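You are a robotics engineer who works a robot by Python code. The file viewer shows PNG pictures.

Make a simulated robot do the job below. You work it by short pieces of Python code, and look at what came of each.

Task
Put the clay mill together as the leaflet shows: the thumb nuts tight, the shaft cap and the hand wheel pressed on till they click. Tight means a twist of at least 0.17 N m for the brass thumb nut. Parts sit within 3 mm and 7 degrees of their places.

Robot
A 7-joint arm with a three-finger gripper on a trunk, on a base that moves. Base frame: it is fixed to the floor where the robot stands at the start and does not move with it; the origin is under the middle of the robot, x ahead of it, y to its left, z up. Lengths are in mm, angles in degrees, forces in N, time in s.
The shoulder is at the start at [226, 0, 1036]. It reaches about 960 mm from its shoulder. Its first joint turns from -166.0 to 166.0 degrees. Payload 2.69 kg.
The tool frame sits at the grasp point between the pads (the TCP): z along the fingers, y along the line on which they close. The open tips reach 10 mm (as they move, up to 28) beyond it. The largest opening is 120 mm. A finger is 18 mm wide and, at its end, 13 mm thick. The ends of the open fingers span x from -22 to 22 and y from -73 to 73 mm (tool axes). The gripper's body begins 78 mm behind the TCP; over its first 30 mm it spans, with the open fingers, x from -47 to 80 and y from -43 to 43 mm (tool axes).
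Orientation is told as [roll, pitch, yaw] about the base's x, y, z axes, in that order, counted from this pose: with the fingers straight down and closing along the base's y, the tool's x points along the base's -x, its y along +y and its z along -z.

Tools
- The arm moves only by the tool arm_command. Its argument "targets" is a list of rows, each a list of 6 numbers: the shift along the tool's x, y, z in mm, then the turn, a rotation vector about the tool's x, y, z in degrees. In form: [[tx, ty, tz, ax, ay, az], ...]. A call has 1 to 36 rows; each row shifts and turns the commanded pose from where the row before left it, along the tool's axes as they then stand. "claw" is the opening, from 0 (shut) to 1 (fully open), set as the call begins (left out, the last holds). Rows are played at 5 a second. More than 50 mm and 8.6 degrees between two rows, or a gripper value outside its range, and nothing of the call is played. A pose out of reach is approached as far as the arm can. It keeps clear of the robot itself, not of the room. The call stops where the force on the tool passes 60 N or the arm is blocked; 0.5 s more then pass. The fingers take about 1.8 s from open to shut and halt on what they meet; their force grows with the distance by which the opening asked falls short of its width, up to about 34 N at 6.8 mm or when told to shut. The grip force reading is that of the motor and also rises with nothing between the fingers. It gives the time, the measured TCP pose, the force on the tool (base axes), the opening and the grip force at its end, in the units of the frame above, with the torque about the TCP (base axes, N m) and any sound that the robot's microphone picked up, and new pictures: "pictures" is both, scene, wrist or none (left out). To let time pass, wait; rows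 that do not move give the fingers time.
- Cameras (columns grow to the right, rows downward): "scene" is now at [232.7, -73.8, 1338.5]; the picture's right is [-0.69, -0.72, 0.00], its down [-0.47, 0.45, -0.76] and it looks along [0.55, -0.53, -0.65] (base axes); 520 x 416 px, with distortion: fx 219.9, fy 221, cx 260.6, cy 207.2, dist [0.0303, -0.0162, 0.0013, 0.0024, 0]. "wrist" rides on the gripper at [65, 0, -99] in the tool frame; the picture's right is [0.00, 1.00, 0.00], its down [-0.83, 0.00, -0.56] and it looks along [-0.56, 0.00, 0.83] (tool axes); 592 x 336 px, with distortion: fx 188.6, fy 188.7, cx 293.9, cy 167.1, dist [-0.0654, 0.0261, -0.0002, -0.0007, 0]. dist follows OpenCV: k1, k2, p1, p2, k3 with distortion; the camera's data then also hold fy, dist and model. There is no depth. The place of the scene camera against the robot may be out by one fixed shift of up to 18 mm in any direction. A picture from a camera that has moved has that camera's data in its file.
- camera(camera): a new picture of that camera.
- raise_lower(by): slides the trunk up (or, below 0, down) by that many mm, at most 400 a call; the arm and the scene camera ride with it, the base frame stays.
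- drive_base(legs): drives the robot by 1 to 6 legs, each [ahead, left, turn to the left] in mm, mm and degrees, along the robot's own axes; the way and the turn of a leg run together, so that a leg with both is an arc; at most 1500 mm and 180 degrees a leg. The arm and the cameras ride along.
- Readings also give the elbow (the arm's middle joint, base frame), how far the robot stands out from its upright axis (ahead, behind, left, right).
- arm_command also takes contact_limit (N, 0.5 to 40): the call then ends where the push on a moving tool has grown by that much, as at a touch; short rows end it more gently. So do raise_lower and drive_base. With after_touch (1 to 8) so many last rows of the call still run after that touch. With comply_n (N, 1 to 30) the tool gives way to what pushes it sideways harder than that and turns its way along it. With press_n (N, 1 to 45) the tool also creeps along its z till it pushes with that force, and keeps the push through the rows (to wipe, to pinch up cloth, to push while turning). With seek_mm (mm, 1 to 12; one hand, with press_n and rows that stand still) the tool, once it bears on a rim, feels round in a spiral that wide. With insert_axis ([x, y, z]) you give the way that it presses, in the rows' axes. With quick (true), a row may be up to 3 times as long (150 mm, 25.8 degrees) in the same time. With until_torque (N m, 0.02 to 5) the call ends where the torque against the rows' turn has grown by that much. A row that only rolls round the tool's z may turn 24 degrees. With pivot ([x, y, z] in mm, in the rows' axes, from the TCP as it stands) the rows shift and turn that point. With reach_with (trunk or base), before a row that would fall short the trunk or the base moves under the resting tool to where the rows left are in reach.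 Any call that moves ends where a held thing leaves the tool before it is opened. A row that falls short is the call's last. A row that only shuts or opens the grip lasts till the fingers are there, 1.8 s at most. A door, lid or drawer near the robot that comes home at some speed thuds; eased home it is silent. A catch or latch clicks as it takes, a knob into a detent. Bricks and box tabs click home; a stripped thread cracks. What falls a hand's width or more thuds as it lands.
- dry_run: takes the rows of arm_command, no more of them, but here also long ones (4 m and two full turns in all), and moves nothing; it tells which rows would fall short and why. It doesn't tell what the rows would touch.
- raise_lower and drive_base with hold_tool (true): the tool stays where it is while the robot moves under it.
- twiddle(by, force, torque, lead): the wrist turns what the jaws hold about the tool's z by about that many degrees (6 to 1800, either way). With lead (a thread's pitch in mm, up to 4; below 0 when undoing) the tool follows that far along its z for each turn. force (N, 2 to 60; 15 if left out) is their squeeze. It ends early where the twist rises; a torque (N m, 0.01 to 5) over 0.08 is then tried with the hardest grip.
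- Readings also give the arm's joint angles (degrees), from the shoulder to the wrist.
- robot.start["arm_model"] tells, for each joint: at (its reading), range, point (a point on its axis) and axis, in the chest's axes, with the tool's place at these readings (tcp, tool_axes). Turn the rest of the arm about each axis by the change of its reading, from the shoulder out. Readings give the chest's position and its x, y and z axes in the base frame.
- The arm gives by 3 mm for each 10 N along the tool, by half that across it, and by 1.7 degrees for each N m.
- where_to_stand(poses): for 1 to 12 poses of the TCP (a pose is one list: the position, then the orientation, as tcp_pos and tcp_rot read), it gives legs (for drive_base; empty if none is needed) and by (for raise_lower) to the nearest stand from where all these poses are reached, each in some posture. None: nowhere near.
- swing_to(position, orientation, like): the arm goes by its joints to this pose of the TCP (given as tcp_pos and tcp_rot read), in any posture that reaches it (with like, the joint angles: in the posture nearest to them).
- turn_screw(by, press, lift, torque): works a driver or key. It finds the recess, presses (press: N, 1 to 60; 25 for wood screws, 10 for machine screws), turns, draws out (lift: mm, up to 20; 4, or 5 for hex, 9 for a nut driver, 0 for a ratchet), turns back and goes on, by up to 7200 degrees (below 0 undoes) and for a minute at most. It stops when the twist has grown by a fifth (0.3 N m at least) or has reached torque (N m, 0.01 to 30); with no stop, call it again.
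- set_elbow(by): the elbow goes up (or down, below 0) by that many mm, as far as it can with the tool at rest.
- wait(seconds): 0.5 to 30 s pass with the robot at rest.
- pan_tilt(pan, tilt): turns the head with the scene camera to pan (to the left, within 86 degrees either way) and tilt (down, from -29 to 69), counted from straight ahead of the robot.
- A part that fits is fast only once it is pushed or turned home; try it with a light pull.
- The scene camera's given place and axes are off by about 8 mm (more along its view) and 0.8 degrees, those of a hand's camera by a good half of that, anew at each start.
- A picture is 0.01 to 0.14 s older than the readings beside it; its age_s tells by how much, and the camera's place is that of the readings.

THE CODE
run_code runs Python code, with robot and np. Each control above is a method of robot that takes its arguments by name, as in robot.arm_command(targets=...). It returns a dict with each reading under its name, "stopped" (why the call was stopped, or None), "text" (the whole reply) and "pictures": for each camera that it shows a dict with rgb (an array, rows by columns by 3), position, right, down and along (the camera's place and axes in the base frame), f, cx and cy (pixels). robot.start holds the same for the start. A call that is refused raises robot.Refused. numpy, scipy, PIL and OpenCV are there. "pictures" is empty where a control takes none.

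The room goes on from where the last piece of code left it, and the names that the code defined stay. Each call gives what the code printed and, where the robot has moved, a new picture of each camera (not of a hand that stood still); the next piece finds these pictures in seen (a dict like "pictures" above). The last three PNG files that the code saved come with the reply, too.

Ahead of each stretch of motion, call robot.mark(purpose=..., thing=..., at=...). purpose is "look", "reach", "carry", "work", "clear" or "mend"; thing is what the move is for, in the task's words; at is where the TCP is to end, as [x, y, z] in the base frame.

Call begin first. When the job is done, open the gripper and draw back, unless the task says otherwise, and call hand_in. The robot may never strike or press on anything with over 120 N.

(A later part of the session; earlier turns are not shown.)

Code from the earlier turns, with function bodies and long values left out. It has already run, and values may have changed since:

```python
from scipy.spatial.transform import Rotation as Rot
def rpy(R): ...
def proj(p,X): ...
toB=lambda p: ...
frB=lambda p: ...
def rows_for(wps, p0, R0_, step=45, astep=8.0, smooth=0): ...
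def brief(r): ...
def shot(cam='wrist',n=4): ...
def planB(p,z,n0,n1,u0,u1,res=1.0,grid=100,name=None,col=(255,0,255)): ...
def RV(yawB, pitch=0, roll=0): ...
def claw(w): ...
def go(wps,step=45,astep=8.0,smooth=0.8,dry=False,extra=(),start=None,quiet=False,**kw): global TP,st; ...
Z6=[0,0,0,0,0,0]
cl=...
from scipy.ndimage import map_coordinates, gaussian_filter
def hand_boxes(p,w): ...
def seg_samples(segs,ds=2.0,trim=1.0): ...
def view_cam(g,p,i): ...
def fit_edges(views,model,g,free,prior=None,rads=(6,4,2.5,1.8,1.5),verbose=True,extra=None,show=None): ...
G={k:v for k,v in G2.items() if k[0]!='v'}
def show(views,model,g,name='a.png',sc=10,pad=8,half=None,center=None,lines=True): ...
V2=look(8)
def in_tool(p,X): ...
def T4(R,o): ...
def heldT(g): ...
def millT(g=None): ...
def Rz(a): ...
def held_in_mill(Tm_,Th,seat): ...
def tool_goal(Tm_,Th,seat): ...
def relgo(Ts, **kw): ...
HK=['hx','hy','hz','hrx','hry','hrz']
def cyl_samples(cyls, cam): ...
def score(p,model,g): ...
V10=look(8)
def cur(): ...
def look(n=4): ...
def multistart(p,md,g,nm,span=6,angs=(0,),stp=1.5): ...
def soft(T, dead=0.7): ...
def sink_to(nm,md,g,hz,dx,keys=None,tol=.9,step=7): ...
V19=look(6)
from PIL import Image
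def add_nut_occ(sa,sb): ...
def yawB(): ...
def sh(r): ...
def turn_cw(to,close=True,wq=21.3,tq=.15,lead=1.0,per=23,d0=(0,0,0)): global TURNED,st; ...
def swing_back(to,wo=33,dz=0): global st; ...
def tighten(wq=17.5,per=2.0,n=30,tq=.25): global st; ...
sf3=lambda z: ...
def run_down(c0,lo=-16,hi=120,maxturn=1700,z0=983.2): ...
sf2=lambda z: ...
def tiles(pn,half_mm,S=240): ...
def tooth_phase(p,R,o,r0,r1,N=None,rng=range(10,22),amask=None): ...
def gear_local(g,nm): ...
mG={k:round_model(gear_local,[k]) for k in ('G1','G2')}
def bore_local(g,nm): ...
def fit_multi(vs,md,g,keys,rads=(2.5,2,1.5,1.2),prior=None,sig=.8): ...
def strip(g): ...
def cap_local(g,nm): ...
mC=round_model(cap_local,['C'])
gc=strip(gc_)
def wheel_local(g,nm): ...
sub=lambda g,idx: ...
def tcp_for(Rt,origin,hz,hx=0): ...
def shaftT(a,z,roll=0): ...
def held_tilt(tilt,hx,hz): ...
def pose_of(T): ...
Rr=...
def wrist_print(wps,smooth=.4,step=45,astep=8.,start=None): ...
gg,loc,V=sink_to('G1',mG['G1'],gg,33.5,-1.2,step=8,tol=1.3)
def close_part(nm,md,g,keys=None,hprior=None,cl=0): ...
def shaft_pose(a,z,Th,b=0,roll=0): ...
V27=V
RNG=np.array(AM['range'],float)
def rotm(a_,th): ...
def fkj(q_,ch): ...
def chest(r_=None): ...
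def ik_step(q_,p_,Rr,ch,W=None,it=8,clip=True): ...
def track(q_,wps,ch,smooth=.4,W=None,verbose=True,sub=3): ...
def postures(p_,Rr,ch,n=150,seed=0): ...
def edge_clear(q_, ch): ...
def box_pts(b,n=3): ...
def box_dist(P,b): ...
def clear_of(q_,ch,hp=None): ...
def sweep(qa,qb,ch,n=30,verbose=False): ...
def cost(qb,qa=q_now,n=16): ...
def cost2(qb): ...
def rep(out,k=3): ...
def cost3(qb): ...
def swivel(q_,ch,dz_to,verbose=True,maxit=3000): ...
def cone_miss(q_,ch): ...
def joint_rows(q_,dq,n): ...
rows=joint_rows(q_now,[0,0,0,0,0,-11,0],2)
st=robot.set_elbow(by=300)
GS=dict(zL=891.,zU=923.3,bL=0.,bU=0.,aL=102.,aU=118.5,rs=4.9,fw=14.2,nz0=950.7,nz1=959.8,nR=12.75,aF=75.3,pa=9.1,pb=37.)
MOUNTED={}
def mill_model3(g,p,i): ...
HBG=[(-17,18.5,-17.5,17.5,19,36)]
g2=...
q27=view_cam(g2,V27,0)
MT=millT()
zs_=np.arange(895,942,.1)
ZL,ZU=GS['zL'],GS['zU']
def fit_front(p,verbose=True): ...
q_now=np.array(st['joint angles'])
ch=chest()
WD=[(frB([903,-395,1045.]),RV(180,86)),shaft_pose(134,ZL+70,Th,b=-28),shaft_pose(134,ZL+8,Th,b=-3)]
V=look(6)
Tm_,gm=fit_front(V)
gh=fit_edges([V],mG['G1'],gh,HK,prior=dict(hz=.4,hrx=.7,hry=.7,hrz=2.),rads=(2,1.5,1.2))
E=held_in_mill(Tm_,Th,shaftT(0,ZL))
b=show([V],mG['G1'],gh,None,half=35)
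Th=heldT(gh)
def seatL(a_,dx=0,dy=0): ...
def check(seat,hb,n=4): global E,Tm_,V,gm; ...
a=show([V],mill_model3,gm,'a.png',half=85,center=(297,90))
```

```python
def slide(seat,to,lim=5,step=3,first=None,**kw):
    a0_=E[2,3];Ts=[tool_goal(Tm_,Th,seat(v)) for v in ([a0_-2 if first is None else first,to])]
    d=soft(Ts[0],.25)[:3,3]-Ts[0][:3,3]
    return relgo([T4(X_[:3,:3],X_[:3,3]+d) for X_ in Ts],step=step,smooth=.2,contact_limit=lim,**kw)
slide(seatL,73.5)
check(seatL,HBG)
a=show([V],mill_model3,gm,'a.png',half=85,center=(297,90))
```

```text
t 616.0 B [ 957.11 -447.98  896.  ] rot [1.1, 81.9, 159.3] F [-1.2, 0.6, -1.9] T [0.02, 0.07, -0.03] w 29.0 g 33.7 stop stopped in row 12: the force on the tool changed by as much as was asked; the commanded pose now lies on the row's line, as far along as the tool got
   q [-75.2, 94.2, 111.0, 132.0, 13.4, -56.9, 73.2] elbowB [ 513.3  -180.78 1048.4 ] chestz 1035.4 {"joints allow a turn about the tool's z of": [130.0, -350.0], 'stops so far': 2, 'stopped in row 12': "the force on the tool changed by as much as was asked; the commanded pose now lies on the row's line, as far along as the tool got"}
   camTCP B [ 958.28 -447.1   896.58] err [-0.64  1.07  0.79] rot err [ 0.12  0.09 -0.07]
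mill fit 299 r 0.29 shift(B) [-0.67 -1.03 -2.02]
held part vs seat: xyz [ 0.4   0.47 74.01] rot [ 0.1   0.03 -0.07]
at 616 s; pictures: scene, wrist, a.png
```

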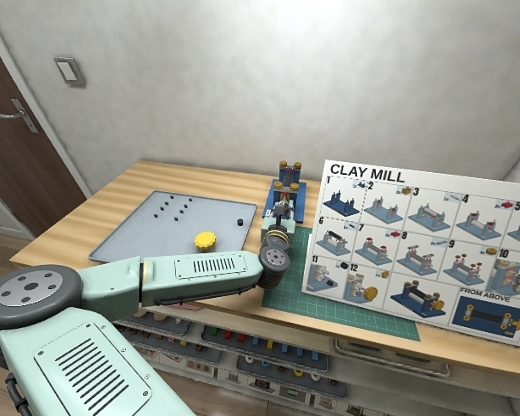

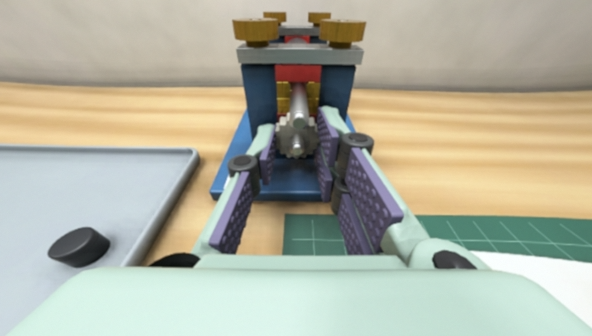

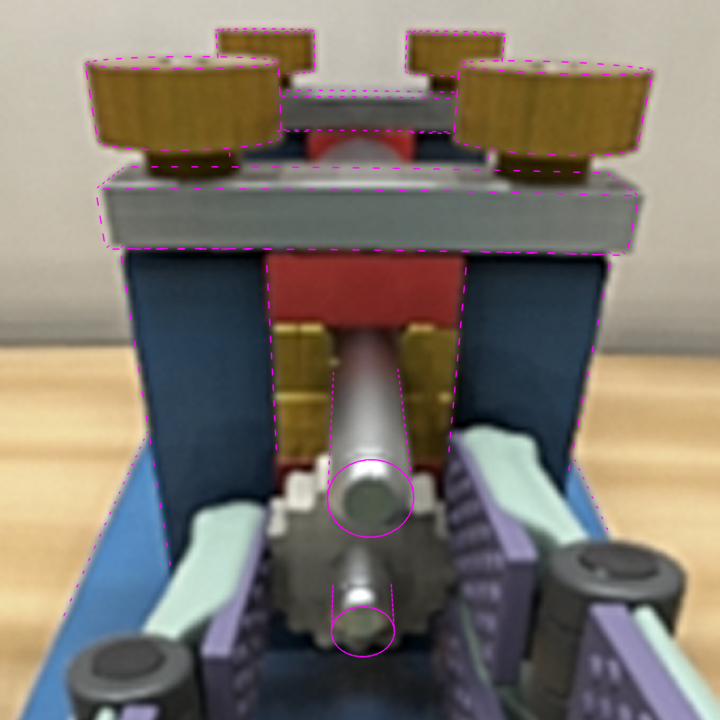

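```python
V28=V;gm28=gm
q_now=np.array(st['joint angles']);ch=chest()
t0,R_=cur()
RG2=RV(194.1);oG2=frB([gg['G2n'],gg['G2u'],854.]);pG2=tcp_for(RG2,oG2,32.3)
W2=[(t0+frB([-22,0,6]),R_),(t0+frB([-45,0,70]),R_),(frB([880,-370,985.]),RV(184,52)),(pG2+frB([15,-8,60]),RV(193,8)),(pG2+frB([2,0,28]),RG2)]
rep(track(q_now,W2,ch,verbose=False,smooth=.35))
print(go(W2,dry=True,smooth=.35))
```

```text
[-80  98 108 138  10 -57  73] tcp [ 928. -447.  926.] elbow [ 487. -174. 1075.] err 0.0 {'bench': 38, 'mill': 37, 'mill top': 0, 'leaflet': 24}
[-83 104 102 142   2 -56  73] tcp [ 913. -444.  966.] elbow [ 465. -176. 1116.] err 0.0 {'mill top': 0, 'leaflet': 28}
[-87 113  97 142 -12 -49  74] tcp [ 904. -425.  972.] elbow [ 441. -190. 1172.] err 0.0 {'mill top': 5, 'leaflet': 43}
[-91 123  94 140 -27 -40  76] tcp [ 895. -404.  977.] elbow [ 418. -216. 1228.] err 0.0 {'mill top': 16}
[-95 124  89 137 -49 -36  95] tcp [ 886. -384.  982.] elbow [ 398. -220. 1236.] err 0.0 {'mill top': 25}
[-98 124  85 133 -71 -37 113] tcp [ 872. -365.  983.] elbow [ 385. -222. 1239.] err 0.0 {'mill top': 41}
[-100  124   83  132  -87  -42  125] tcp [ 848. -350.  976.] elbow [ 371. -223. 1240.] err 0.0 {}
[-102  124   82  130  -98  -48  135] tcp [ 824. -335.  969.] elbow [ 363. -224. 1241.] err 0.0 {}
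[-103  124   81  127 -106  -55  141] tcp [ 799. -320.  962.] elbow [ 358. -224. 1240.] err 0.0 {'wheel': 41}
[-103  124   82  124 -113  -61  146] tcp [ 775. -305.  955.] elbow [ 358. -224. 1240.] err 0.0 {'wheel': 32}
[-102  124   84  121 -117  -68  149] tcp [ 750. -290.  948.] elbow [ 360. -224. 1240.] err 0.0 {'tray': 44, 'wheel': 31}
[ -99  123   89  119 -119  -73  151] tcp [ 734. -280.  925.] elbow [ 375. -219. 1234.] err 0.0 {'bench': 36, 'tray': 22, 'wheel': 22}
[ -98  123   91  118 -119  -74  151] tcp [ 730. -277.  914.] elbow [ 382. -216. 1230.] err 0.0 {'bench': 26, 'tray': 12, 'wheel': 25}
13 rows every row is in reach
True
at 616 s; pictures: scene, wrist
```

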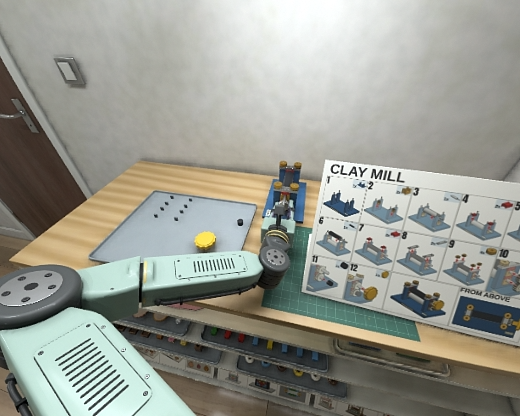

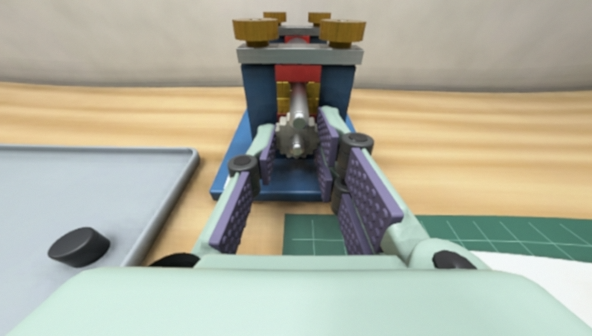

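```python
robot.mark(purpose="clear",thing="white gear",at=[float(v) for v in W2[1][0]])
st=robot.arm_command(targets=[Z6],claw=claw(41))
robot.mark(purpose="reach",thing="white gear",at=[float(v) for v in pG2])
go(W2,smooth=.35)
MOUNTED['L']=(75.5,87.3,15.5)
V=look(4);gg=multistart(V,mG['G2'],gg,'G2',span=4.5)
print(gg['G2n'],gg['G2u'],gg['G2a'],gg['_r'],in_tool(V,frB([gg['G2n'],gg['G2u'],854])),rpy(V['R']))
a=show([V],mG['G2'],gg,'a.png',half=50)
S=shot('scene',4);Image.fromarray(S['rgb']).crop((245,150,335,240)).resize((720,720),Image.BICUBIC).save('b.png')
```

```text
t 621.3 B [ 728.24 -277.39  914.8 ] rot [-0.2, -0.1, 171.9] F [-0.2, 0.6, -0.1] T [0.0, -0.01, 0.01] w 41.3 g 0.1 stop None
   q [-96.5, 104.0, 79.8, 118.1, -106.9, -92.2, 143.2] elbowB [ 382.68 -170.89 1127.1 ] chestz 1033.7 {"joints allow a turn about the tool's z of": [30.0, -70.0], 'stops so far': 2}
   camTCP B [ 729.41 -277.23  915.32] err [-0.25 -0.04  1.02] rot err [ 0.21 -0.03 -0.25]
G2 score 101 727.73 -276.66 2.85
727.7253399717691 -276.66082577600235 2.8540745143171735 0.13306960557538094 [-1.5  -0.73 61.32] [ -0.21   0.   171.85]
at 621 s; pictures: scene, wrist, a.png, b.png
```

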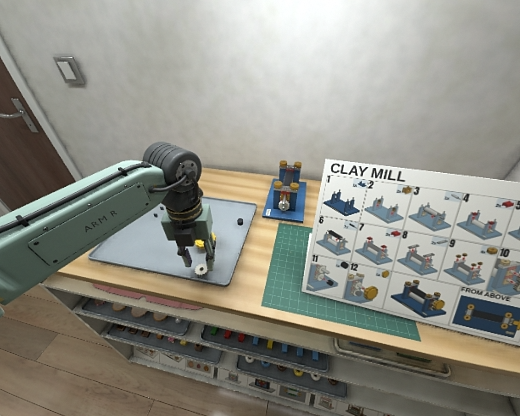

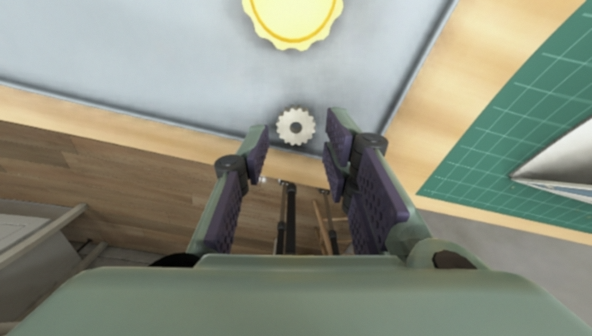

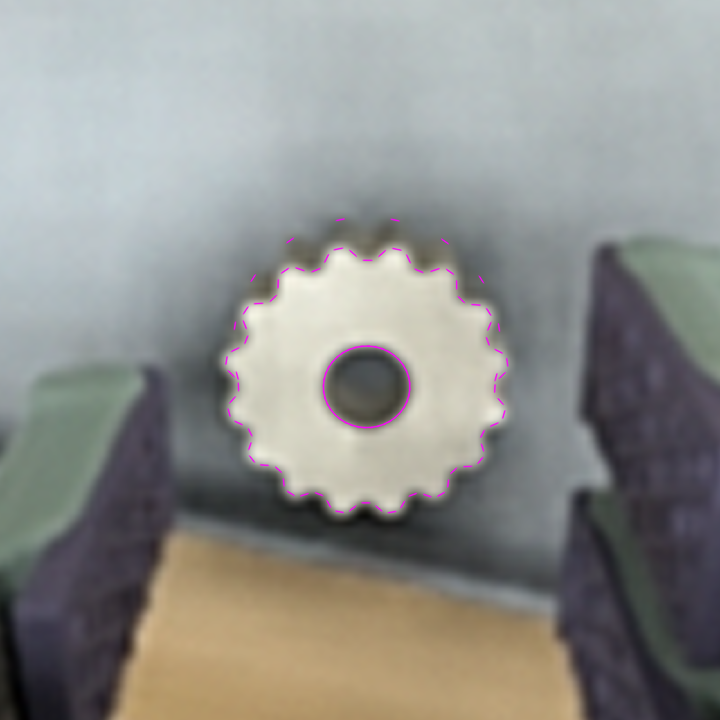

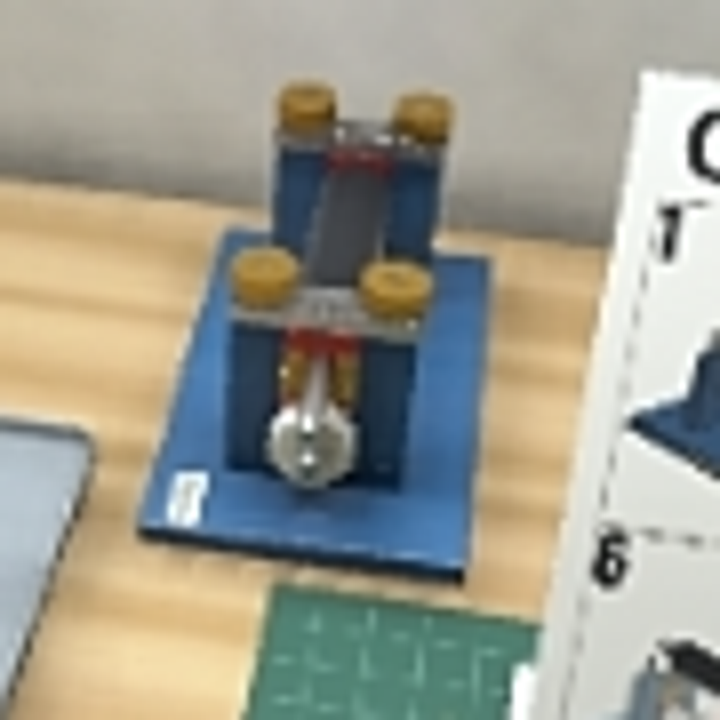

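```python
gg,loc,V=sink_to('G2',mG['G2'],gg,32.3,0,step=8,tol=1.6)
assert abs(loc[0])<2 and abs(loc[1])<3 and gg['_r']<.45 and not st['stopped']
gh,Vb=close_part('G2',mG['G2'],gg,hprior=dict(hz=.4,hrx=.7,hry=.7,hrz=3.))
a=show([Vb],mG['G2'],gh,'a.png',half=45)
```

```text
part in tool [-1.5  -0.74 61.32] fit 0.15
t 622.9 B [ 727.21 -279.11  887.1 ] rot [-0.3, 0.0, 171.9] F [-0.3, 0.0, 0.0] T [0.01, 0.02, -0.04] w 41.3 g 0.1 stop None
   q [-96.7, 101.7, 82.6, 119.9, -103.4, -90.6, 142.3] elbowB [ 385.1  -167.54 1111.3 ] chestz 1033.8 {"joints allow a turn about the tool's z of": [30.0, -100.0], 'stops so far': 2}
part in tool [ 0.92 -0.7  33.27] fit 0.17
before [ 0.92 -0.7  33.27] [ -0.4    0.02 -10.89]
t 623.9 B [ 727.28 -279.29  887.  ] rot [-0.4, 0.1, 172.2] F [-0.1, -0.7, -0.1] T [-0.01, 0.01, 0.04] w 30.4 g 34.2 stop None
   q [-96.7, 101.7, 82.6, 119.9, -103.4, -90.6, 141.9] elbowB [ 385.1  -167.54 1111.3 ] chestz 1033.8 {'mean force': [0.06, 0.05, 0.22], "joints allow a turn about the tool's z of": [30.0, -100.0], 'stops so far': 2}
n 96 med|r| 0.08 hx=1.09(0.22) hy=-0.19(0.14) hz=32.95(0.34) hrx=-0.54(0.61) hry=0.34(0.55) hrz=-11.27(0.46)
at 624 s; pictures: scene, wrist, a.png
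```

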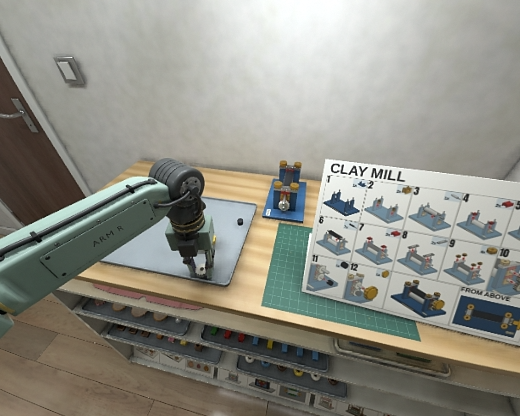

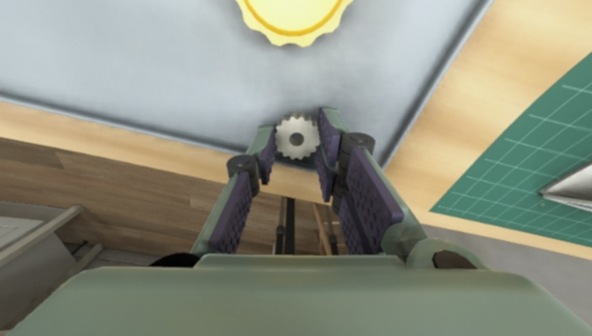

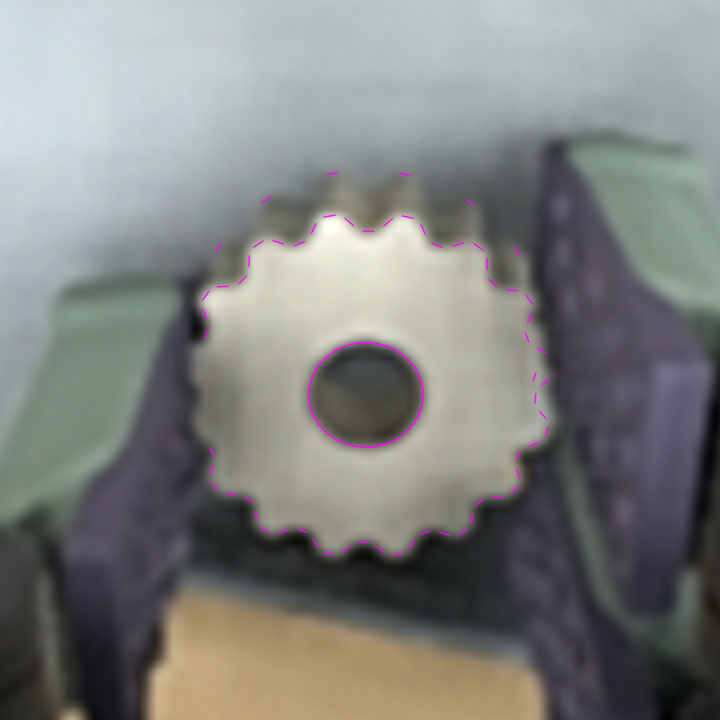

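```python
gh.update(hrx=-.4,hry=.1);ph2=gh['hrz'];Th=heldT(dict(gh,hrz=0))
q_now=np.array(st['joint angles']);ch=chest();t0,R_=cur()
W3=[(t0+[0,0,55],R_),(frB([800,-325,975.]),RV(190,25)),(frB([885,-390,990.]),RV(183,68)),shaft_pose(134,ZU+42,Th,b=-8)]
rep(track(q_now,W3+[shaft_pose(128,ZU,Th),shaft_pose(76,ZU,Th)],ch,verbose=False,smooth=.35))
assert go(W3,dry=True,smooth=.35)
robot.mark(purpose="carry",thing="white gear",at=[float(v) for v in shaft_pose(75.5,ZU,Th)[0]])
go(W3,smooth=.35)
def seatU(a_,dx=0,dy=0,roll=0): return shaftT(a_,ZU)@T4(Rz(roll),[dx,dy-GS['bU'],0])
check(seatU,HBG,6);V29=V;gm29=gm
a=show([V],mill_model3,gm,'a.png',half=85,center=(297,130))
```

```text
[ -97  105   78  117 -108  -94  143] tcp [ 727. -279.  932.] elbow [ 384. -172. 1132.] err 0.0 {'bench': 43, 'tray': 29, 'wheel': 31}
[ -96  105   74  119 -107  -91  142] tcp [ 746. -290.  951.] elbow [ 384. -173. 1135.] err 0.0 {'wheel': 33}
[ -96  104   72  122 -102  -86  139] tcp [ 769. -305.  961.] elbow [ 385. -172. 1133.] err 0.0 {'wheel': 40}
[-96 104  71 125 -97 -81 137] tcp [ 792. -320.  971.] elbow [ 388. -171. 1130.] err 0.0 {}
[-96 102  70 128 -91 -76 134] tcp [ 810. -332.  977.] elbow [ 386. -169. 1122.] err 0.0 {}
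[-96 100  71 132 -83 -71 130] tcp [ 825. -344.  979.] elbow [ 384. -166. 1110.] err 0.0 {}
[-96  98  72 135 -74 -66 126] tcp [ 841. -356.  982.] elbow [ 384. -164. 1095.] err 0.0 {}
[-96  95  74 138 -62 -63 122] tcp [ 856. -368.  985.] elbow [ 388. -161. 1075.] err 0.0 {}
[-94  91  77 140 -50 -61 118] tcp [ 871. -380.  988.] elbow [ 396. -159. 1049.] err 0.0 {'mill top': 42}
[-93  86  81 142 -36 -59 115] tcp [ 885. -392.  988.] elbow [ 406. -159. 1014.] err 0.0 {'mill top': 28}
[-92  78  86 144 -20 -58 113] tcp [ 890. -410.  980.] elbow [ 412. -166.  963.] err 0.0 {'mill top': 21}
[-92  70  93 144  -3 -56 112] tcp [ 895. -429.  970.] elbow [ 415. -182.  908.] err 0.0 {'mill top': 14, 'leaflet': 42}
[-92  62 100 143  11 -52 111] tcp [ 900. -444.  948.] elbow [ 412. -204.  859.] err 0.0 {'bench': 39, 'mill top': 7, 'leaflet': 28}
[-89  59 101 137  16 -50 111] tcp [ 927. -449.  922.] elbow [ 429. -217.  840.] err 0.0 {'bench': 8, 'tray': 38, 'mill': 37, 'mill top': 0, 'leaflet': 19}
[-84  59  98 132  15 -49 110] tcp [ 956. -449.  922.] elbow [ 455. -220.  843.] err 0.0 {'bench': -1, 'tray': 19, 'mill': 37, 'mill top': 0, 'leaflet': 19}
13 rows every row is in reach
t 627.0 B [ 895.95 -440.76  961.3 ] rot [174.6, 89.8, -26.5] F [0.1, 0.5, -0.6] T [0.02, 0.0, -0.03] w 30.1 g 34.0 stop None
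   q [-92.1, 64.3, 97.6, 144.0, 8.8, -52.9, 110.5] elbowB [ 413.49 -193.49  872.9 ] chestz 1033.8 {"joints allow a turn about the tool's z of": [120.0, -360.0], 'stops so far': 2}
   camTCP B [ 897.14 -440.83  962.04] err [-0.97  0.31 -1.61] rot err [-0.26 -0.03 -0.09]
mill fit 174 r 0.31 shift(B) [ 0.37  0.66 -2.16]
held part vs seat: xyz [ 38.21   9.07 134.59] rot [-0.11  0.03  0.04]
at 627 s; pictures: scene, wrist, a.png
```

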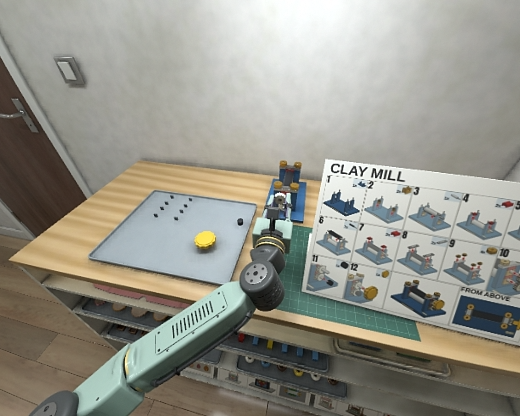

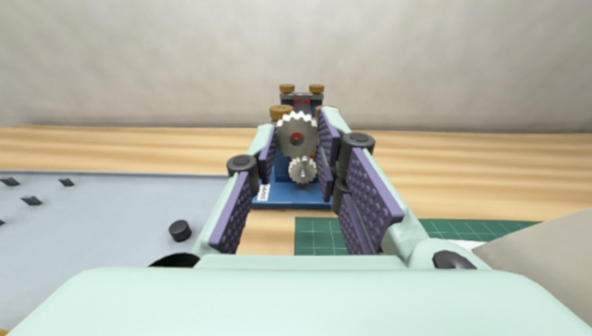

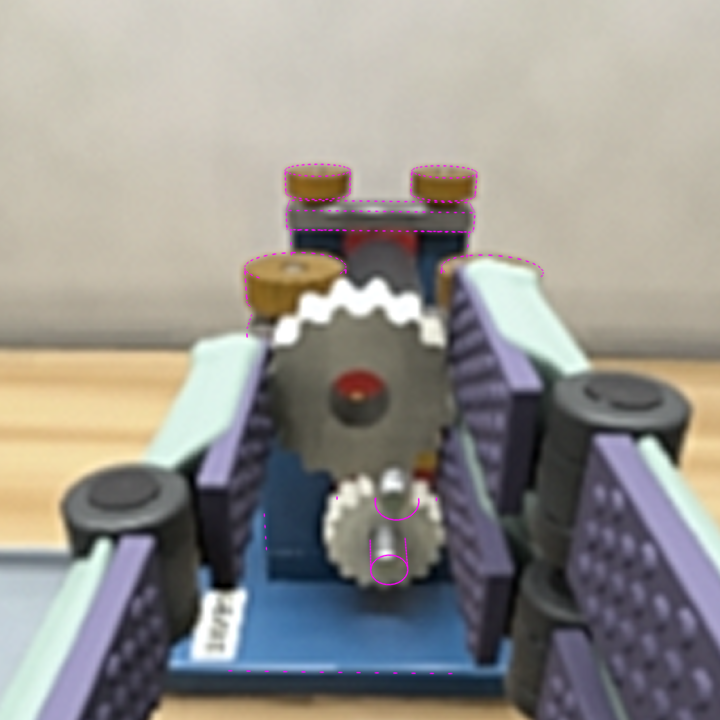

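```python
def mounted_model(local,nm):
    def model(g,p,i):
        q=view_cam(g,p,i);Tq=millT(g)@shaftT(g['pa_'],g['pz_'])@T4(Rz(g['pr_']),[0,g['py_'],0]);Rr,o=Tq[:3,:3],Tq[:3,3]
        cy,occ,*rest=local(g,nm);X_,T_=cyl_samples(cy,(q['position']-o)@Rr)
        if rest: X2,T2=seg_samples(rest[0],trim=.9);X_=np.vstack([X_,X2]);T_=np.vstack([T_,T2])
        MT_=millT(g);B=hand_boxes(q,p['w'])+[(q['R'],q['t'],b) for b in p.get('hb',[])]+[(Rr,o,b) for b in occ]
        B+=[(MT_[:3,:3],MT_[:3,3]+MT_[:3,:3]@np.array([0,0,GS['z'+k]]),(0,70,GS['a'+k],5.3)) for k in 'LU']
        return q,X_@Rr.T+o,T_@Rr.T,B
    return model
mLG=mounted_model(gear_local,'L')
gL=dict(gm,**{k:gg[k] for k in ('gR','gr','gw0','gw1','gH','gb')},pa_=75.5,pz_=ZL,py_=0.,pr_=0.)
V['hb']=[(2,19,34,17.)]
print([(r__,round(score(V,mLG,dict(gL,pr_=r__)))) for r__ in np.arange(-11,12,2)])
gL['pr_']=max(np.arange(-11,12,1.),key=lambda r__:score(V,mLG,dict(gL,pr_=r__)))
gL=fit_edges([V],mLG,gL,['pa_','py_','pr_'],rads=(1.5,1.2))
a=show([V],mLG,gL,'a.png',half=22)
st=robot.set_elbow(by=220);brief(st)
```

```text
[(np.int64(-11), 17), (np.int64(-9), 18), (np.int64(-7), 19), (np.int64(-5), 21), (np.int64(-3), 24), (np.int64(-1), 25), (np.int64(1), 24), (np.int64(3), 22), (np.int64(5), 23), (np.int64(7), 22), (np.int64(9), 18), (np.int64(11), 18)]
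n 52 med|r| 0.25 pa_=76.26(0.30) py_=0.91(0.16) pr_=1.04(0.98)
t 628.7 B [ 896.27 -440.75  961.7 ] rot [175.7, 90.1, -25.3] F [-0.4, 0.3, -0.2] T [-0.03, 0.0, 0.01] w 30.1 g 34.1 stop None
   q [-83.3, 101.7, 109.1, 144.1, 19.6, -63.1, 66.7] elbowB [ 461.51 -170.32 1092.9 ] chestz 1032.2 {'stops so far': 2}
at 629 s; pictures: scene, wrist, a.png
```

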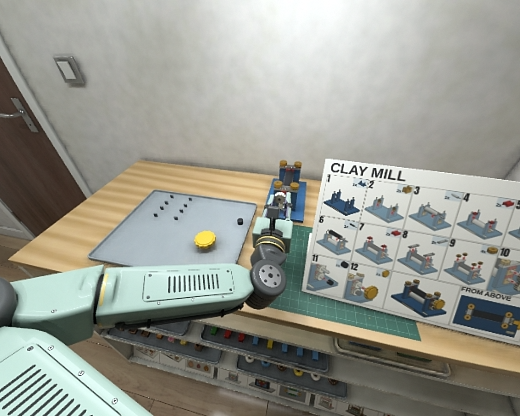

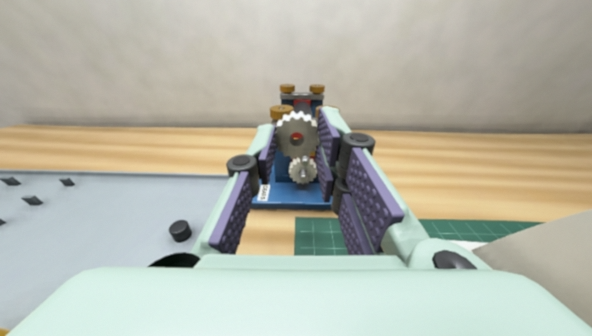

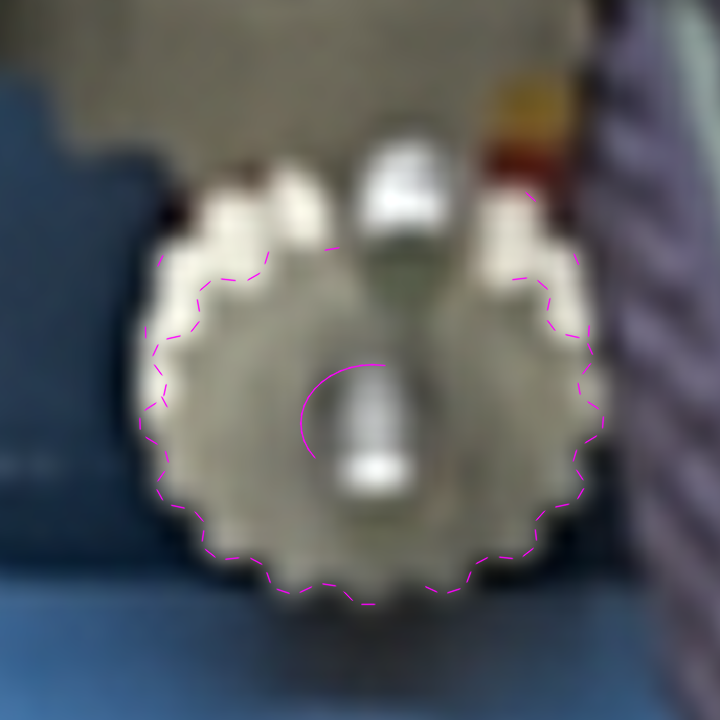

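```python
V=look(6);V['held']='G2';gh=fit_edges([V],mG['G2'],dict(gh,hrx=-.4,hry=.1,hz=33.1),HK,prior=dict(hz=.3,hrx=.4,hry=.4,hrz=2.),rads=(2,1.5,1.2));Th=heldT(dict(gh,hrz=0))
check(seatU,HBG)
t0,R_=cur();Ts=[tool_goal(Tm_,Th,seatU(132,8,1)),tool_goal(Tm_,Th,seatU(124))]
out=track(np.array(st['joint angles']),[(t0+R_@X_[:3,3],R_@X_[:3,:3]) for X_ in Ts+[tool_goal(Tm_,Th,seatU(75))]],chest(),verbose=False);rep(out)
assert min(clear_of(q_,chest())['bench'] for q_,_ in out)>8
relgo(Ts,step=16,smooth=.3)
check(seatU,HBG)
a=show([V],mill_model3,gm,'a.png',half=85,center=(297,110))
```

```text
n 94 med|r| 0.18 hx=1.04(0.17) hy=-0.19(0.11) hz=33.17(0.28) hrx=-0.39(0.38) hry=-0.09(0.37) hrz=-10.12(0.57)
mill fit 170 r 0.33 shift(B) [ 0.31  0.5  -2.15]
held part vs seat: xyz [ 38.49   9.03 134.11] rot [ 0.09 -0.07  0.09]
[-79  97 114 140  25 -65  67] tcp [ 912. -449.  927.] elbow [ 490. -173. 1062.] err 0.0 {'bench': 18, 'mill': 44, 'mill top': 0, 'leaflet': 20}
[-74  96 112 133  23 -62  66] tcp [ 956. -449.  926.] elbow [ 519. -183. 1059.] err 0.0 {'bench': 17, 'mill': 41, 'mill top': 0, 'leaflet': 19}
[-74  96 112 133  23 -62  66] tcp [ 956. -449.  926.] elbow [ 519. -183. 1059.] err 0.0 {'bench': 17, 'mill': 41, 'mill top': 0, 'leaflet': 19}
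t 629.9 B [ 907.04 -450.31  924.2 ] rot [-120.7, 90.0, 38.1] F [1.1, -0.1, -1.0] T [0.03, 0.02, -0.01] w 30.1 g 34.2 stop None
   q [-79.3, 96.4, 114.5, 140.8, 25.2, -65.2, 67.5] elbowB [ 490.43 -171.68 1057.  ] chestz 1032.4 {"joints allow a turn about the tool's z of": [130.0, -360.0], 'stops so far': 2}
   camTCP B [ 907.2  -449.59  925.01] err [-0.49  0.25  1.01] rot err [-0.02 -0.02 -0.01]
mill fit 233 r 0.29 shift(B) [ 0.46 -0.3  -2.3 ]
held part vs seat: xyz [  0.9   -0.62 124.28] rot [ 0.06 -0.    0.11]
at 630 s; pictures: scene, wrist, a.png
```

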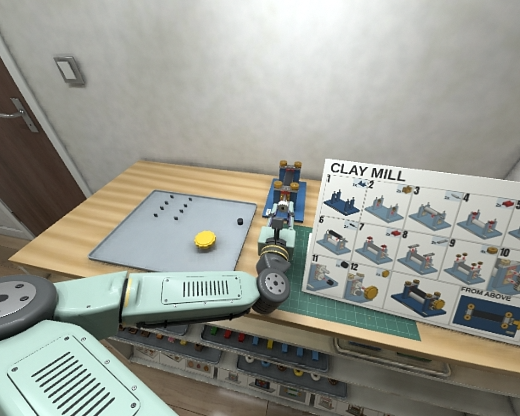

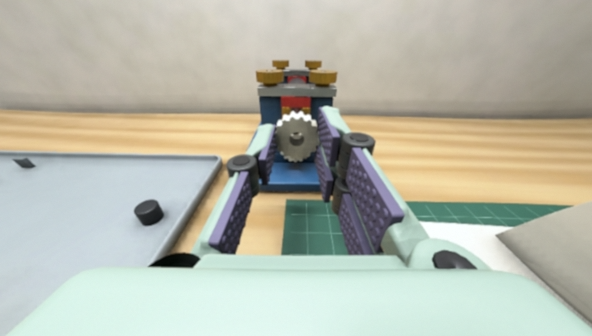

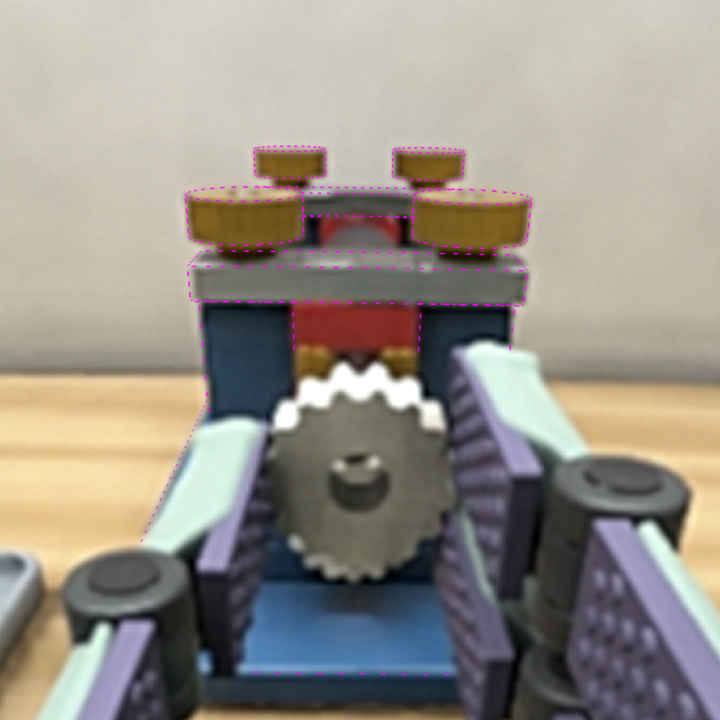

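```python
slide(seatU,73.5)
check(seatU,HBG)
a=show([V],mill_model3,gm,'a.png',half=85,center=(297,110))
```

```text
t 634.1 B [ 957.   -448.24  922.7 ] rot [-63.2, 90.0, 95.9] F [-0.8, -0.6, -1.1] T [0.01, 0.04, 0.02] w 30.1 g 34.3 stop stopped in row 17: the force on the tool changed by as much as was asked; the commanded pose now lies on the row's line, as far along as the tool got
   q [-74.1, 95.6, 112.4, 132.4, 22.6, -61.9, 67.0] elbowB [ 517.81 -180.47 1054.6 ] chestz 1032.3 {"joints allow a turn about the tool's z of": [130.0, -350.0], 'stops so far': 2, 'stopped in row 17': "the force on the tool changed by as much as was asked; the commanded pose now lies on the row's line, as far along as the tool got"}
   camTCP B [ 957.72 -448.52  923.84] err [-0.26  0.49 -0.64] rot err [-0.15  0.03  0.11]
mill fit 207 r 0.39 shift(B) [-2.83 -0.37 -1.88]
held part vs seat: xyz [ 0.16  0.15 77.05] rot [ 0.15 -0.01 -0.02]
at 634 s; pictures: scene, wrist, a.png
```

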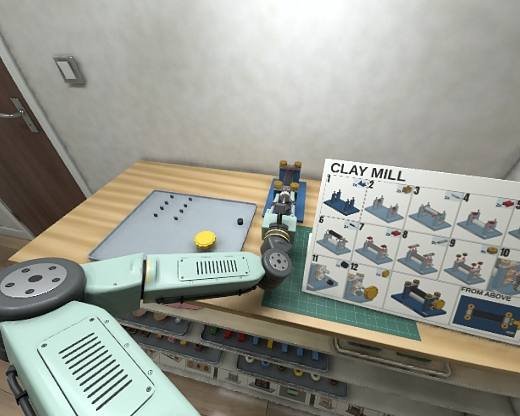

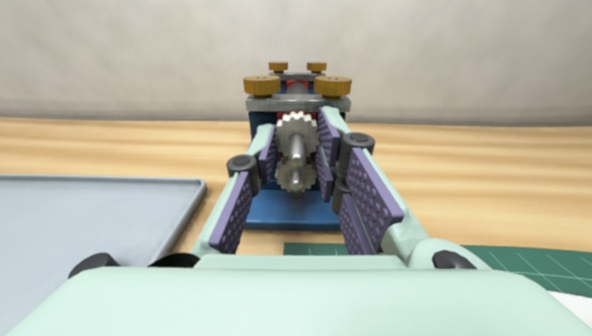

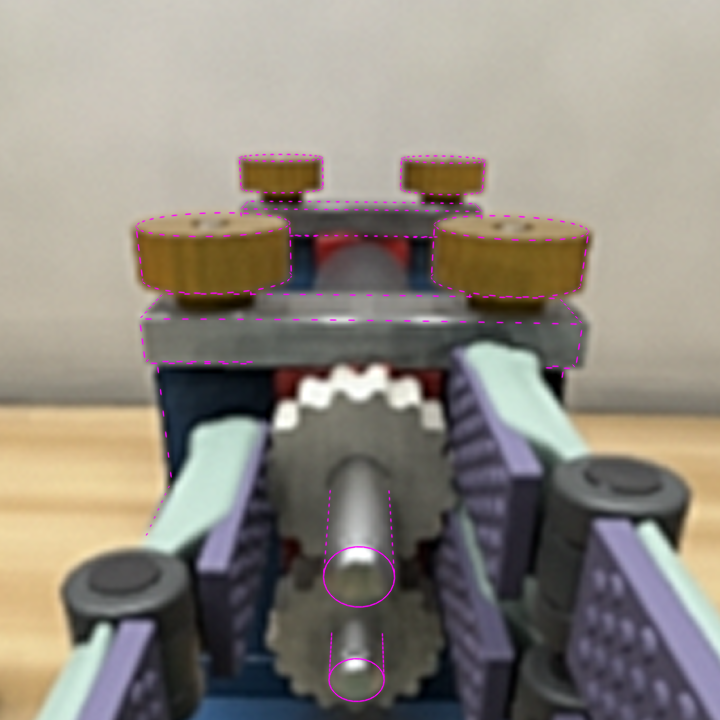

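```python
V30=V;gm30=gm
ims=[planB(p,860,870,960,-380,-290,res=.2,grid=10) for p in (V19,V10,V2)]
Image.fromarray(np.hstack(ims)).save('a.png')
for p in (V19,V10,V2): print(toB(p['position']))
```

```text
[ 847.78 -340.87 1016.57]
[ 939.47 -387.23 1011.23]
[ 877.26 -288.22  988.02]
at 634 s; pictures: a.png
```

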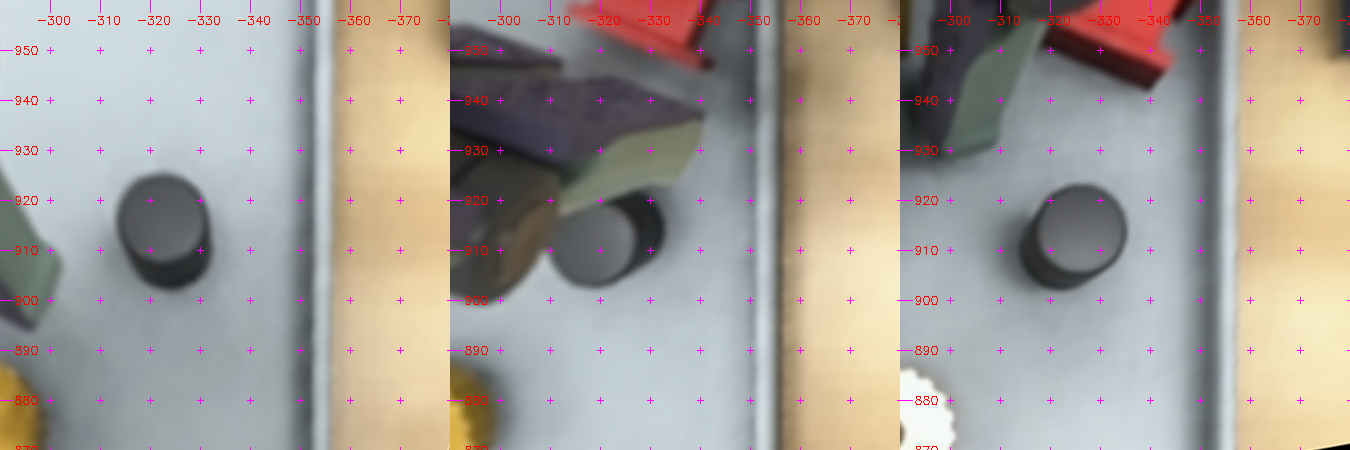

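```python
RNG[1,1]=107
q_now=np.array(st['joint angles']);ch=chest();t0,R_=cur()
oC=frB([gc['Cn'],gc['Cu'],854.]);ThC=heldT(held_tilt(8,1.3,34.))
def slerp(Ra,Rb,f): return (Rot.from_matrix(Ra)*Rot.from_rotvec((Rot.from_matrix(Ra).inv()*Rot.from_matrix(Rb)).as_rotvec()*f)).as_matrix()
def plan_cap(psi):
    RC=RV(psi,-8);pC=tcp_for(RC,oC,34.,1.3)
    Wa=[(t0+frB([-22,0,4]),R_),(t0+frB([-48,0,45]),R_),(frB([915,-375,995.]),slerp(R_,RC,.45)),(pC+[0,0,60],slerp(R_,RC,.95)),(pC+[0,0,27],RC)]
    pe,Re=shaft_pose(132,ZL+8,ThC,b=-3)
    Wb=[(pC+[0,0,45],RC),(frB([905,-365,985.]),slerp(RC,Re,.55)),(shaft_pose(134,ZL+65,ThC,b=-35)[0],slerp(RC,Re,.92)),(pe,Re)]
    return RC,pC,Wa,Wb
for psi in (183,258,270,285):
    RC,pC,Wa,Wb=plan_cap(psi)
    o1=track(q_now,Wa+[(pC,RC)],ch,verbose=False,smooth=.35);o2=track(o1[-1][0],Wb+[shaft_pose(88,ZL,ThC)],ch,verbose=False,smooth=.35)
    print(psi,len(o1)//3,len(o2)//3,'max err %.1f %.1f'%(max(e for _,e in o1),max(e for _,e in o2)),'max q4',round(max(q_[3] for q_,_ in o1+o2),1),'min|q6|',round(min(abs(q_[5]) for q_,_ in o1+o2)));rep(o1[-1:],1);rep(o2[-1:],1)
```

```text
183 14 13 max err 0.0 0.0 max q4 143.0 min|q6| 47
[ -60  103   92   79 -106  -98  157] tcp [ 916. -323.  888.] elbow [ 598. -234. 1110.] err 0.0 {'bench': 0, 'tray': 0, 'mill': 34, 'mill top': 37}
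[ -60  103   92   79 -106  -98  157] tcp [ 916. -323.  888.] elbow [ 598. -234. 1110.] err 0.0 {'bench': 0, 'tray': 0, 'mill': 34, 'mill top': 37}
[-85  64  99 135   5 -53 111] tcp [ 943. -448.  894.] elbow [ 452. -204.  869.] err 0.0 {'bench': 7, 'tray': 27, 'mill': 6, 'mill top': 0, 'leaflet': 21}
[-85  64  99 135   5 -53 111] tcp [ 943. -448.  894.] elbow [ 452. -204.  869.] err 0.0 {'bench': 7, 'tray': 27, 'mill': 6, 'mill top': 0, 'leaflet': 21}
258 17 16 max err 0.0 0.0 max q4 143.5 min|q6| 55
[ -66   98   86   83 -105  -94   83] tcp [ 913. -320.  888.] elbow [ 569. -210. 1085.] err 0.0 {'bench': 0, 'tray': 0, 'wheel': 35, 'mill': 34}
[ -66   98   86   83 -105  -94   83] tcp [ 913. -320.  888.] elbow [ 569. -210. 1085.] err 0.0 {'bench': 0, 'tray': 0, 'wheel': 35, 'mill': 34}
[-81  82 106 135  11 -55  88] tcp [ 943. -448.  894.] elbow [ 480. -175.  975.] err 0.0 {'bench': 7, 'tray': 40, 'mill': 6, 'mill top': 0, 'leaflet': 21}
[-81  82 106 135  11 -55  88] tcp [ 943. -448.  894.] elbow [ 480. -175.  975.] err 0.0 {'bench': 7, 'tray': 40, 'mill': 6, 'mill top': 0, 'leaflet': 21}
270 17 17 max err 0.0 0.0 max q4 143.6 min|q6| 56
[ -67   96   84   85 -104  -94   71] tcp [ 912. -320.  888.] elbow [ 563. -205. 1076.] err 0.0 {'bench': 0, 'tray': 0, 'wheel': 30, 'mill': 37}
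[ -67   96   84   85 -104  -94   71] tcp [ 912. -320.  888.] elbow [ 563. -205. 1076.] err 0.0 {'bench': 0, 'tray': 0, 'wheel': 30, 'mill': 37}
[-80  85 107 135  12 -56  85] tcp [ 943. -448.  894.] elbow [ 486. -174.  992.] err 0.0 {'bench': 7, 'tray': 41, 'mill': 6, 'mill top': 0, 'leaflet': 21}
[-80  85 107 135  12 -56  85] tcp [ 943. -448.  894.] elbow [ 486. -174.  992.] err 0.0 {'bench': 7, 'tray': 41, 'mill': 6, 'mill top': 0, 'leaflet': 21}
285 18 18 max err 0.0 0.0 max q4 143.7 min|q6| 57
[ -68   94   81   87 -100  -94   54] tcp [ 911. -320.  888.] elbow [ 557. -200. 1063.] err 0.0 {'bench': 0, 'tray': 0, 'wheel': 34, 'mill': 45}
[ -68   94   81   87 -100  -94   54] tcp [ 911. -320.  888.] elbow [ 557. -200. 1063.] err 0.0 {'bench': 0, 'tray': 0, 'wheel': 34, 'mill': 45}
[-79  89 109 135  13 -57  80] tcp [ 943. -448.  894.] elbow [ 493. -174. 1013.] err 0.0 {'bench': 7, 'tray': 41, 'mill': 6, 'mill top': 0, 'leaflet': 21}
[-79  89 109 135  13 -57  80] tcp [ 943. -448.  894.] elbow [ 493. -174. 1013.] err 0.0 {'bench': 7, 'tray': 41, 'mill': 6, 'mill top': 0, 'leaflet': 21}
at 634 s; pictures: none, as the robot has not moved
```

```python
RC,pC,Wa,Wb=plan_cap(270)
o1=track(q_now,Wa,ch,verbose=False,smooth=.35);rep(o1,4)
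cl=[clear_of(q_,ch) for q_,_ in o1];assert min(c['leaflet'] for c in cl)>15 and min(c['bench'] for c in cl)>12 and min(c['mill top'] for c in cl[9:])>3
assert go(Wa,dry=True,smooth=.35)
robot.mark(purpose="clear",thing="white gear",at=[float(v) for v in Wa[1][0]])
st=robot.arm_command(targets=[Z6],claw=claw(41))
robot.mark(purpose="reach",thing="shaft cap",at=[float(v) for v in pC])
p_,Rr=cur();rows=rows_for(Wa,p_,Rr,45,8,.35);print(np.round(rows[:4],1))
st=robot.arm_command(targets=rows);brief(st)
MOUNTED['U']=(75.5,87.3,15.5)
V=look(4);gc=multistart(V,mC,gc,'C',span=6)
print(gc['Cn'],gc['Cu'],gc['_r'],in_tool(V,frB([gc['Cn'],gc['Cu'],854])),rpy(V['R']))
a=show([V],mC,gc,'a.png',half=50)
S=shot('scene',4);Image.fromarray(S['rgb']).crop((245,150,335,240)).resize((720,720),Image.BICUBIC).save('b.png')
```

```text
[-80 100 108 141  18 -63  68] tcp [ 915. -448.  961.] elbow [ 483. -175. 1087.] err 0.0 {'mill top': 0, 'leaflet': 20}
[-81 104 102 143   3 -65  67] tcp [ 911. -436.  973.] elbow [ 478. -179. 1113.] err 0.0 {'mill top': 0, 'leaflet': 14}
[-81 107  96 142 -13 -66  66] tcp [ 912. -422.  978.] elbow [ 478. -184. 1134.] err 0.0 {'mill top': 0, 'leaflet': 9}
[-81 107  89 139 -29 -68  68] tcp [ 913. -408.  983.] elbow [ 477. -185. 1138.] err 0.0 {'mill top': 0, 'leaflet': 10}
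[-81 107  84 135 -44 -70  71] tcp [ 914. -394.  988.] elbow [ 479. -187. 1141.] err 0.0 {'mill top': 1, 'leaflet': 15}
[-80 107  80 130 -57 -73  73] tcp [ 915. -380.  993.] elbow [ 484. -189. 1143.] err 0.0 {'mill top': 9, 'leaflet': 27}
[-78 107  78 124 -68 -76  74] tcp [ 915. -369.  990.] elbow [ 493. -192. 1144.] err 0.0 {'mill top': 13, 'leaflet': 45}
[-76 106  78 118 -76 -79  74] tcp [ 914. -359.  982.] elbow [ 504. -195. 1141.] err 0.0 {'mill top': 22}
[-74 106  78 111 -84 -83  74] tcp [ 914. -350.  973.] elbow [ 516. -197. 1137.] err 0.0 {'mill top': 30}
[-72 105  78 104 -91 -87  73] tcp [ 913. -340.  965.] elbow [ 528. -200. 1130.] err 0.0 {'mill top': 39}
[-70 103  79  96 -97 -91  73] tcp [ 913. -331.  957.] elbow [ 541. -204. 1122.] err 0.0 {}
[ -68  102   80   88 -103  -95   72] tcp [ 912. -321.  949.] elbow [ 554. -208. 1112.] err 0.0 {'tray': 45}
[ -66   98   82   84 -105  -96   71] tcp [ 912. -320.  915.] elbow [ 564. -208. 1090.] err 0.0 {'bench': 25, 'tray': 11}
Traceback (most recent call last):
  File "code190", line 3, in <module>
    cl=[clear_of(q_,ch) for q_,_ in o1];assert min(c['leaflet'] for c in cl)>15 and min(c['bench'] for c in cl)>12 and min(c['mill top'] for c in cl[9:])>3
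                                               ^^^^^^^^^^^^^^^^^^^^^^^^^^^^^^^^^^^^^^^^^^^^^^^^^^^^^^^^^^^^^^^^^^^^^^^^^^^^^^^^^^^^^^^^^^^^^^^^^^^^^^^^^^^^
AssertionError
at 634 s; pictures: none, as the robot has not moved
```

```python
Wa=[(t0+frB([-22,0,4]),R_),(t0+frB([-50,0,48]),R_),(frB([900,-370,995.]),slerp(R_,RC,.22)),(pC+frB([-5,0,70]),slerp(R_,RC,.88)),(pC+[0,0,27],RC)]
pe,Re=shaft_pose(132,ZL+8,ThC,b=-3)
Wb=[(pC+[0,0,45],RC),(frB([898,-345,990.]),slerp(RC,Re,.7)),(shaft_pose(135,ZL+72,ThC,b=-50)[0],slerp(RC,Re,.97)),(pe,Re)]
o1=track(q_now,Wa,ch,verbose=False,smooth=.35);rep(o1,4)
o2=track(o1[-1][0],[(pC,RC)]+Wb+[shaft_pose(88,ZL,ThC)],ch,verbose=False,smooth=.35);print();rep(o2,4)
```

```text
[-80 100 109 141  19 -63  68] tcp [ 915. -448.  960.] elbow [ 483. -175. 1086.] err 0.0 {'mill top': 0, 'leaflet': 20}
[-84 105 102 143   4 -62  66] tcp [ 905. -424.  979.] elbow [ 460. -176. 1119.] err 0.0 {'mill top': 3, 'leaflet': 29}
[-88 107  95 142 -12 -60  68] tcp [ 902. -394.  988.] elbow [ 438. -177. 1135.] err 0.0 {'mill top': 8, 'leaflet': 40}
[-90 107  88 140 -29 -60  72] tcp [ 900. -369.  994.] elbow [ 426. -176. 1139.] err 0.0 {'mill top': 20}
[-88 107  84 136 -43 -64  73] tcp [ 901. -362.  989.] elbow [ 439. -179. 1141.] err 0.0 {'mill top': 22}
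[-85 107  81 132 -55 -68  74] tcp [ 902. -356.  984.] elbow [ 453. -181. 1143.] err 0.0 {'mill top': 27}
[-83 107  80 126 -66 -72  75] tcp [ 903. -349.  980.] elbow [ 467. -185. 1144.] err 0.0 {'mill top': 33}
[-80 107  79 120 -75 -76  75] tcp [ 904. -343.  975.] elbow [ 481. -188. 1144.] err 0.0 {'mill top': 40}
[-78 107  79 113 -84 -80  75] tcp [ 905. -336.  970.] elbow [ 496. -192. 1142.] err 0.0 {'mill top': 44}
[-75 106  79 106 -91 -84  75] tcp [ 906. -330.  965.] elbow [ 512. -196. 1138.] err 0.0 {}
[-72 105  80  98 -98 -89  74] tcp [ 907. -323.  961.] elbow [ 527. -201. 1132.] err 0.0 {}
[ -70  103   81   91 -103  -92   73] tcp [ 909. -320.  945.] elbow [ 545. -205. 1120.] err 0.0 {'tray': 41}
[ -67  100   84   84 -107  -95   71] tcp [ 912. -320.  915.] elbow [ 563. -209. 1098.] err 0.0 {'bench': 25, 'tray': 11}
[ -67  100   84   84 -107  -95   71] tcp [ 912. -320.  915.] elbow [ 563. -209. 1098.] err 0.0 {'bench': 25, 'tray': 11}

[ -67  101   83   84 -107  -95   72] tcp [ 912. -320.  933.] elbow [ 562. -211. 1107.] err 0.0 {'bench': 42, 'tray': 28}
[ -69  103   82   91 -102  -91   74] tcp [ 910. -323.  941.] elbow [ 546. -205. 1118.] err 0.0 {'tray': 37}
[-72 104  81  99 -97 -87  75] tcp [ 908. -326.  948.] elbow [ 529. -200. 1127.] err 0.0 {'tray': 42}
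[-75 105  80 106 -90 -83  77] tcp [ 907. -330.  955.] elbow [ 511. -194. 1133.] err 0.0 {'mill top': 42}
[-78 106  79 113 -83 -79  79] tcp [ 905. -333.  963.] elbow [ 493. -190. 1137.] err 0.0 {'mill top': 40}
[-81 106  79 120 -76 -75  80] tcp [ 903. -336.  970.] elbow [ 475. -185. 1138.] err 0.0 {'mill top': 43}
[-85 106  79 126 -67 -71  82] tcp [ 901. -339.  977.] elbow [ 456. -180. 1136.] err 0.0 {'mill top': 42}
[-88 105  80 131 -58 -66  84] tcp [ 899. -343.  984.] elbow [ 437. -175. 1129.] err 0.0 {'mill top': 40}
[-91 103  82 135 -47 -62  86] tcp [ 898. -349.  988.] elbow [ 420. -170. 1116.] err 0.0 {'mill top': 35}
[-92  99  86 139 -32 -59  87] tcp [ 897. -367.  980.] elbow [ 415. -164. 1092.] err 0.0 {'mill top': 23}
[-93  95  91 142 -18 -55  89] tcp [ 896. -385.  973.] elbow [ 409. -160. 1062.] err 0.0 {'mill top': 15}
[-92  89  97 143  -3 -52  91] tcp [ 897. -408.  954.] elbow [ 410. -159. 1022.] err 0.0 {'mill top': 9}
[-88  81 106 142  10 -56  92] tcp [ 901. -443.  906.] elbow [ 437. -167.  968.] err 0.0 {'bench': 19, 'tray': 40, 'mill': 28, 'mill top': 4, 'leaflet': 29}
[-82  80 105 135  10 -55  92] tcp [ 943. -448.  894.] elbow [ 475. -177.  958.] err 0.0 {'bench': 7, 'tray': 38, 'mill': 6, 'mill top': 0, 'leaflet': 21}
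at 634 s; pictures: none, as the robot has not moved
```

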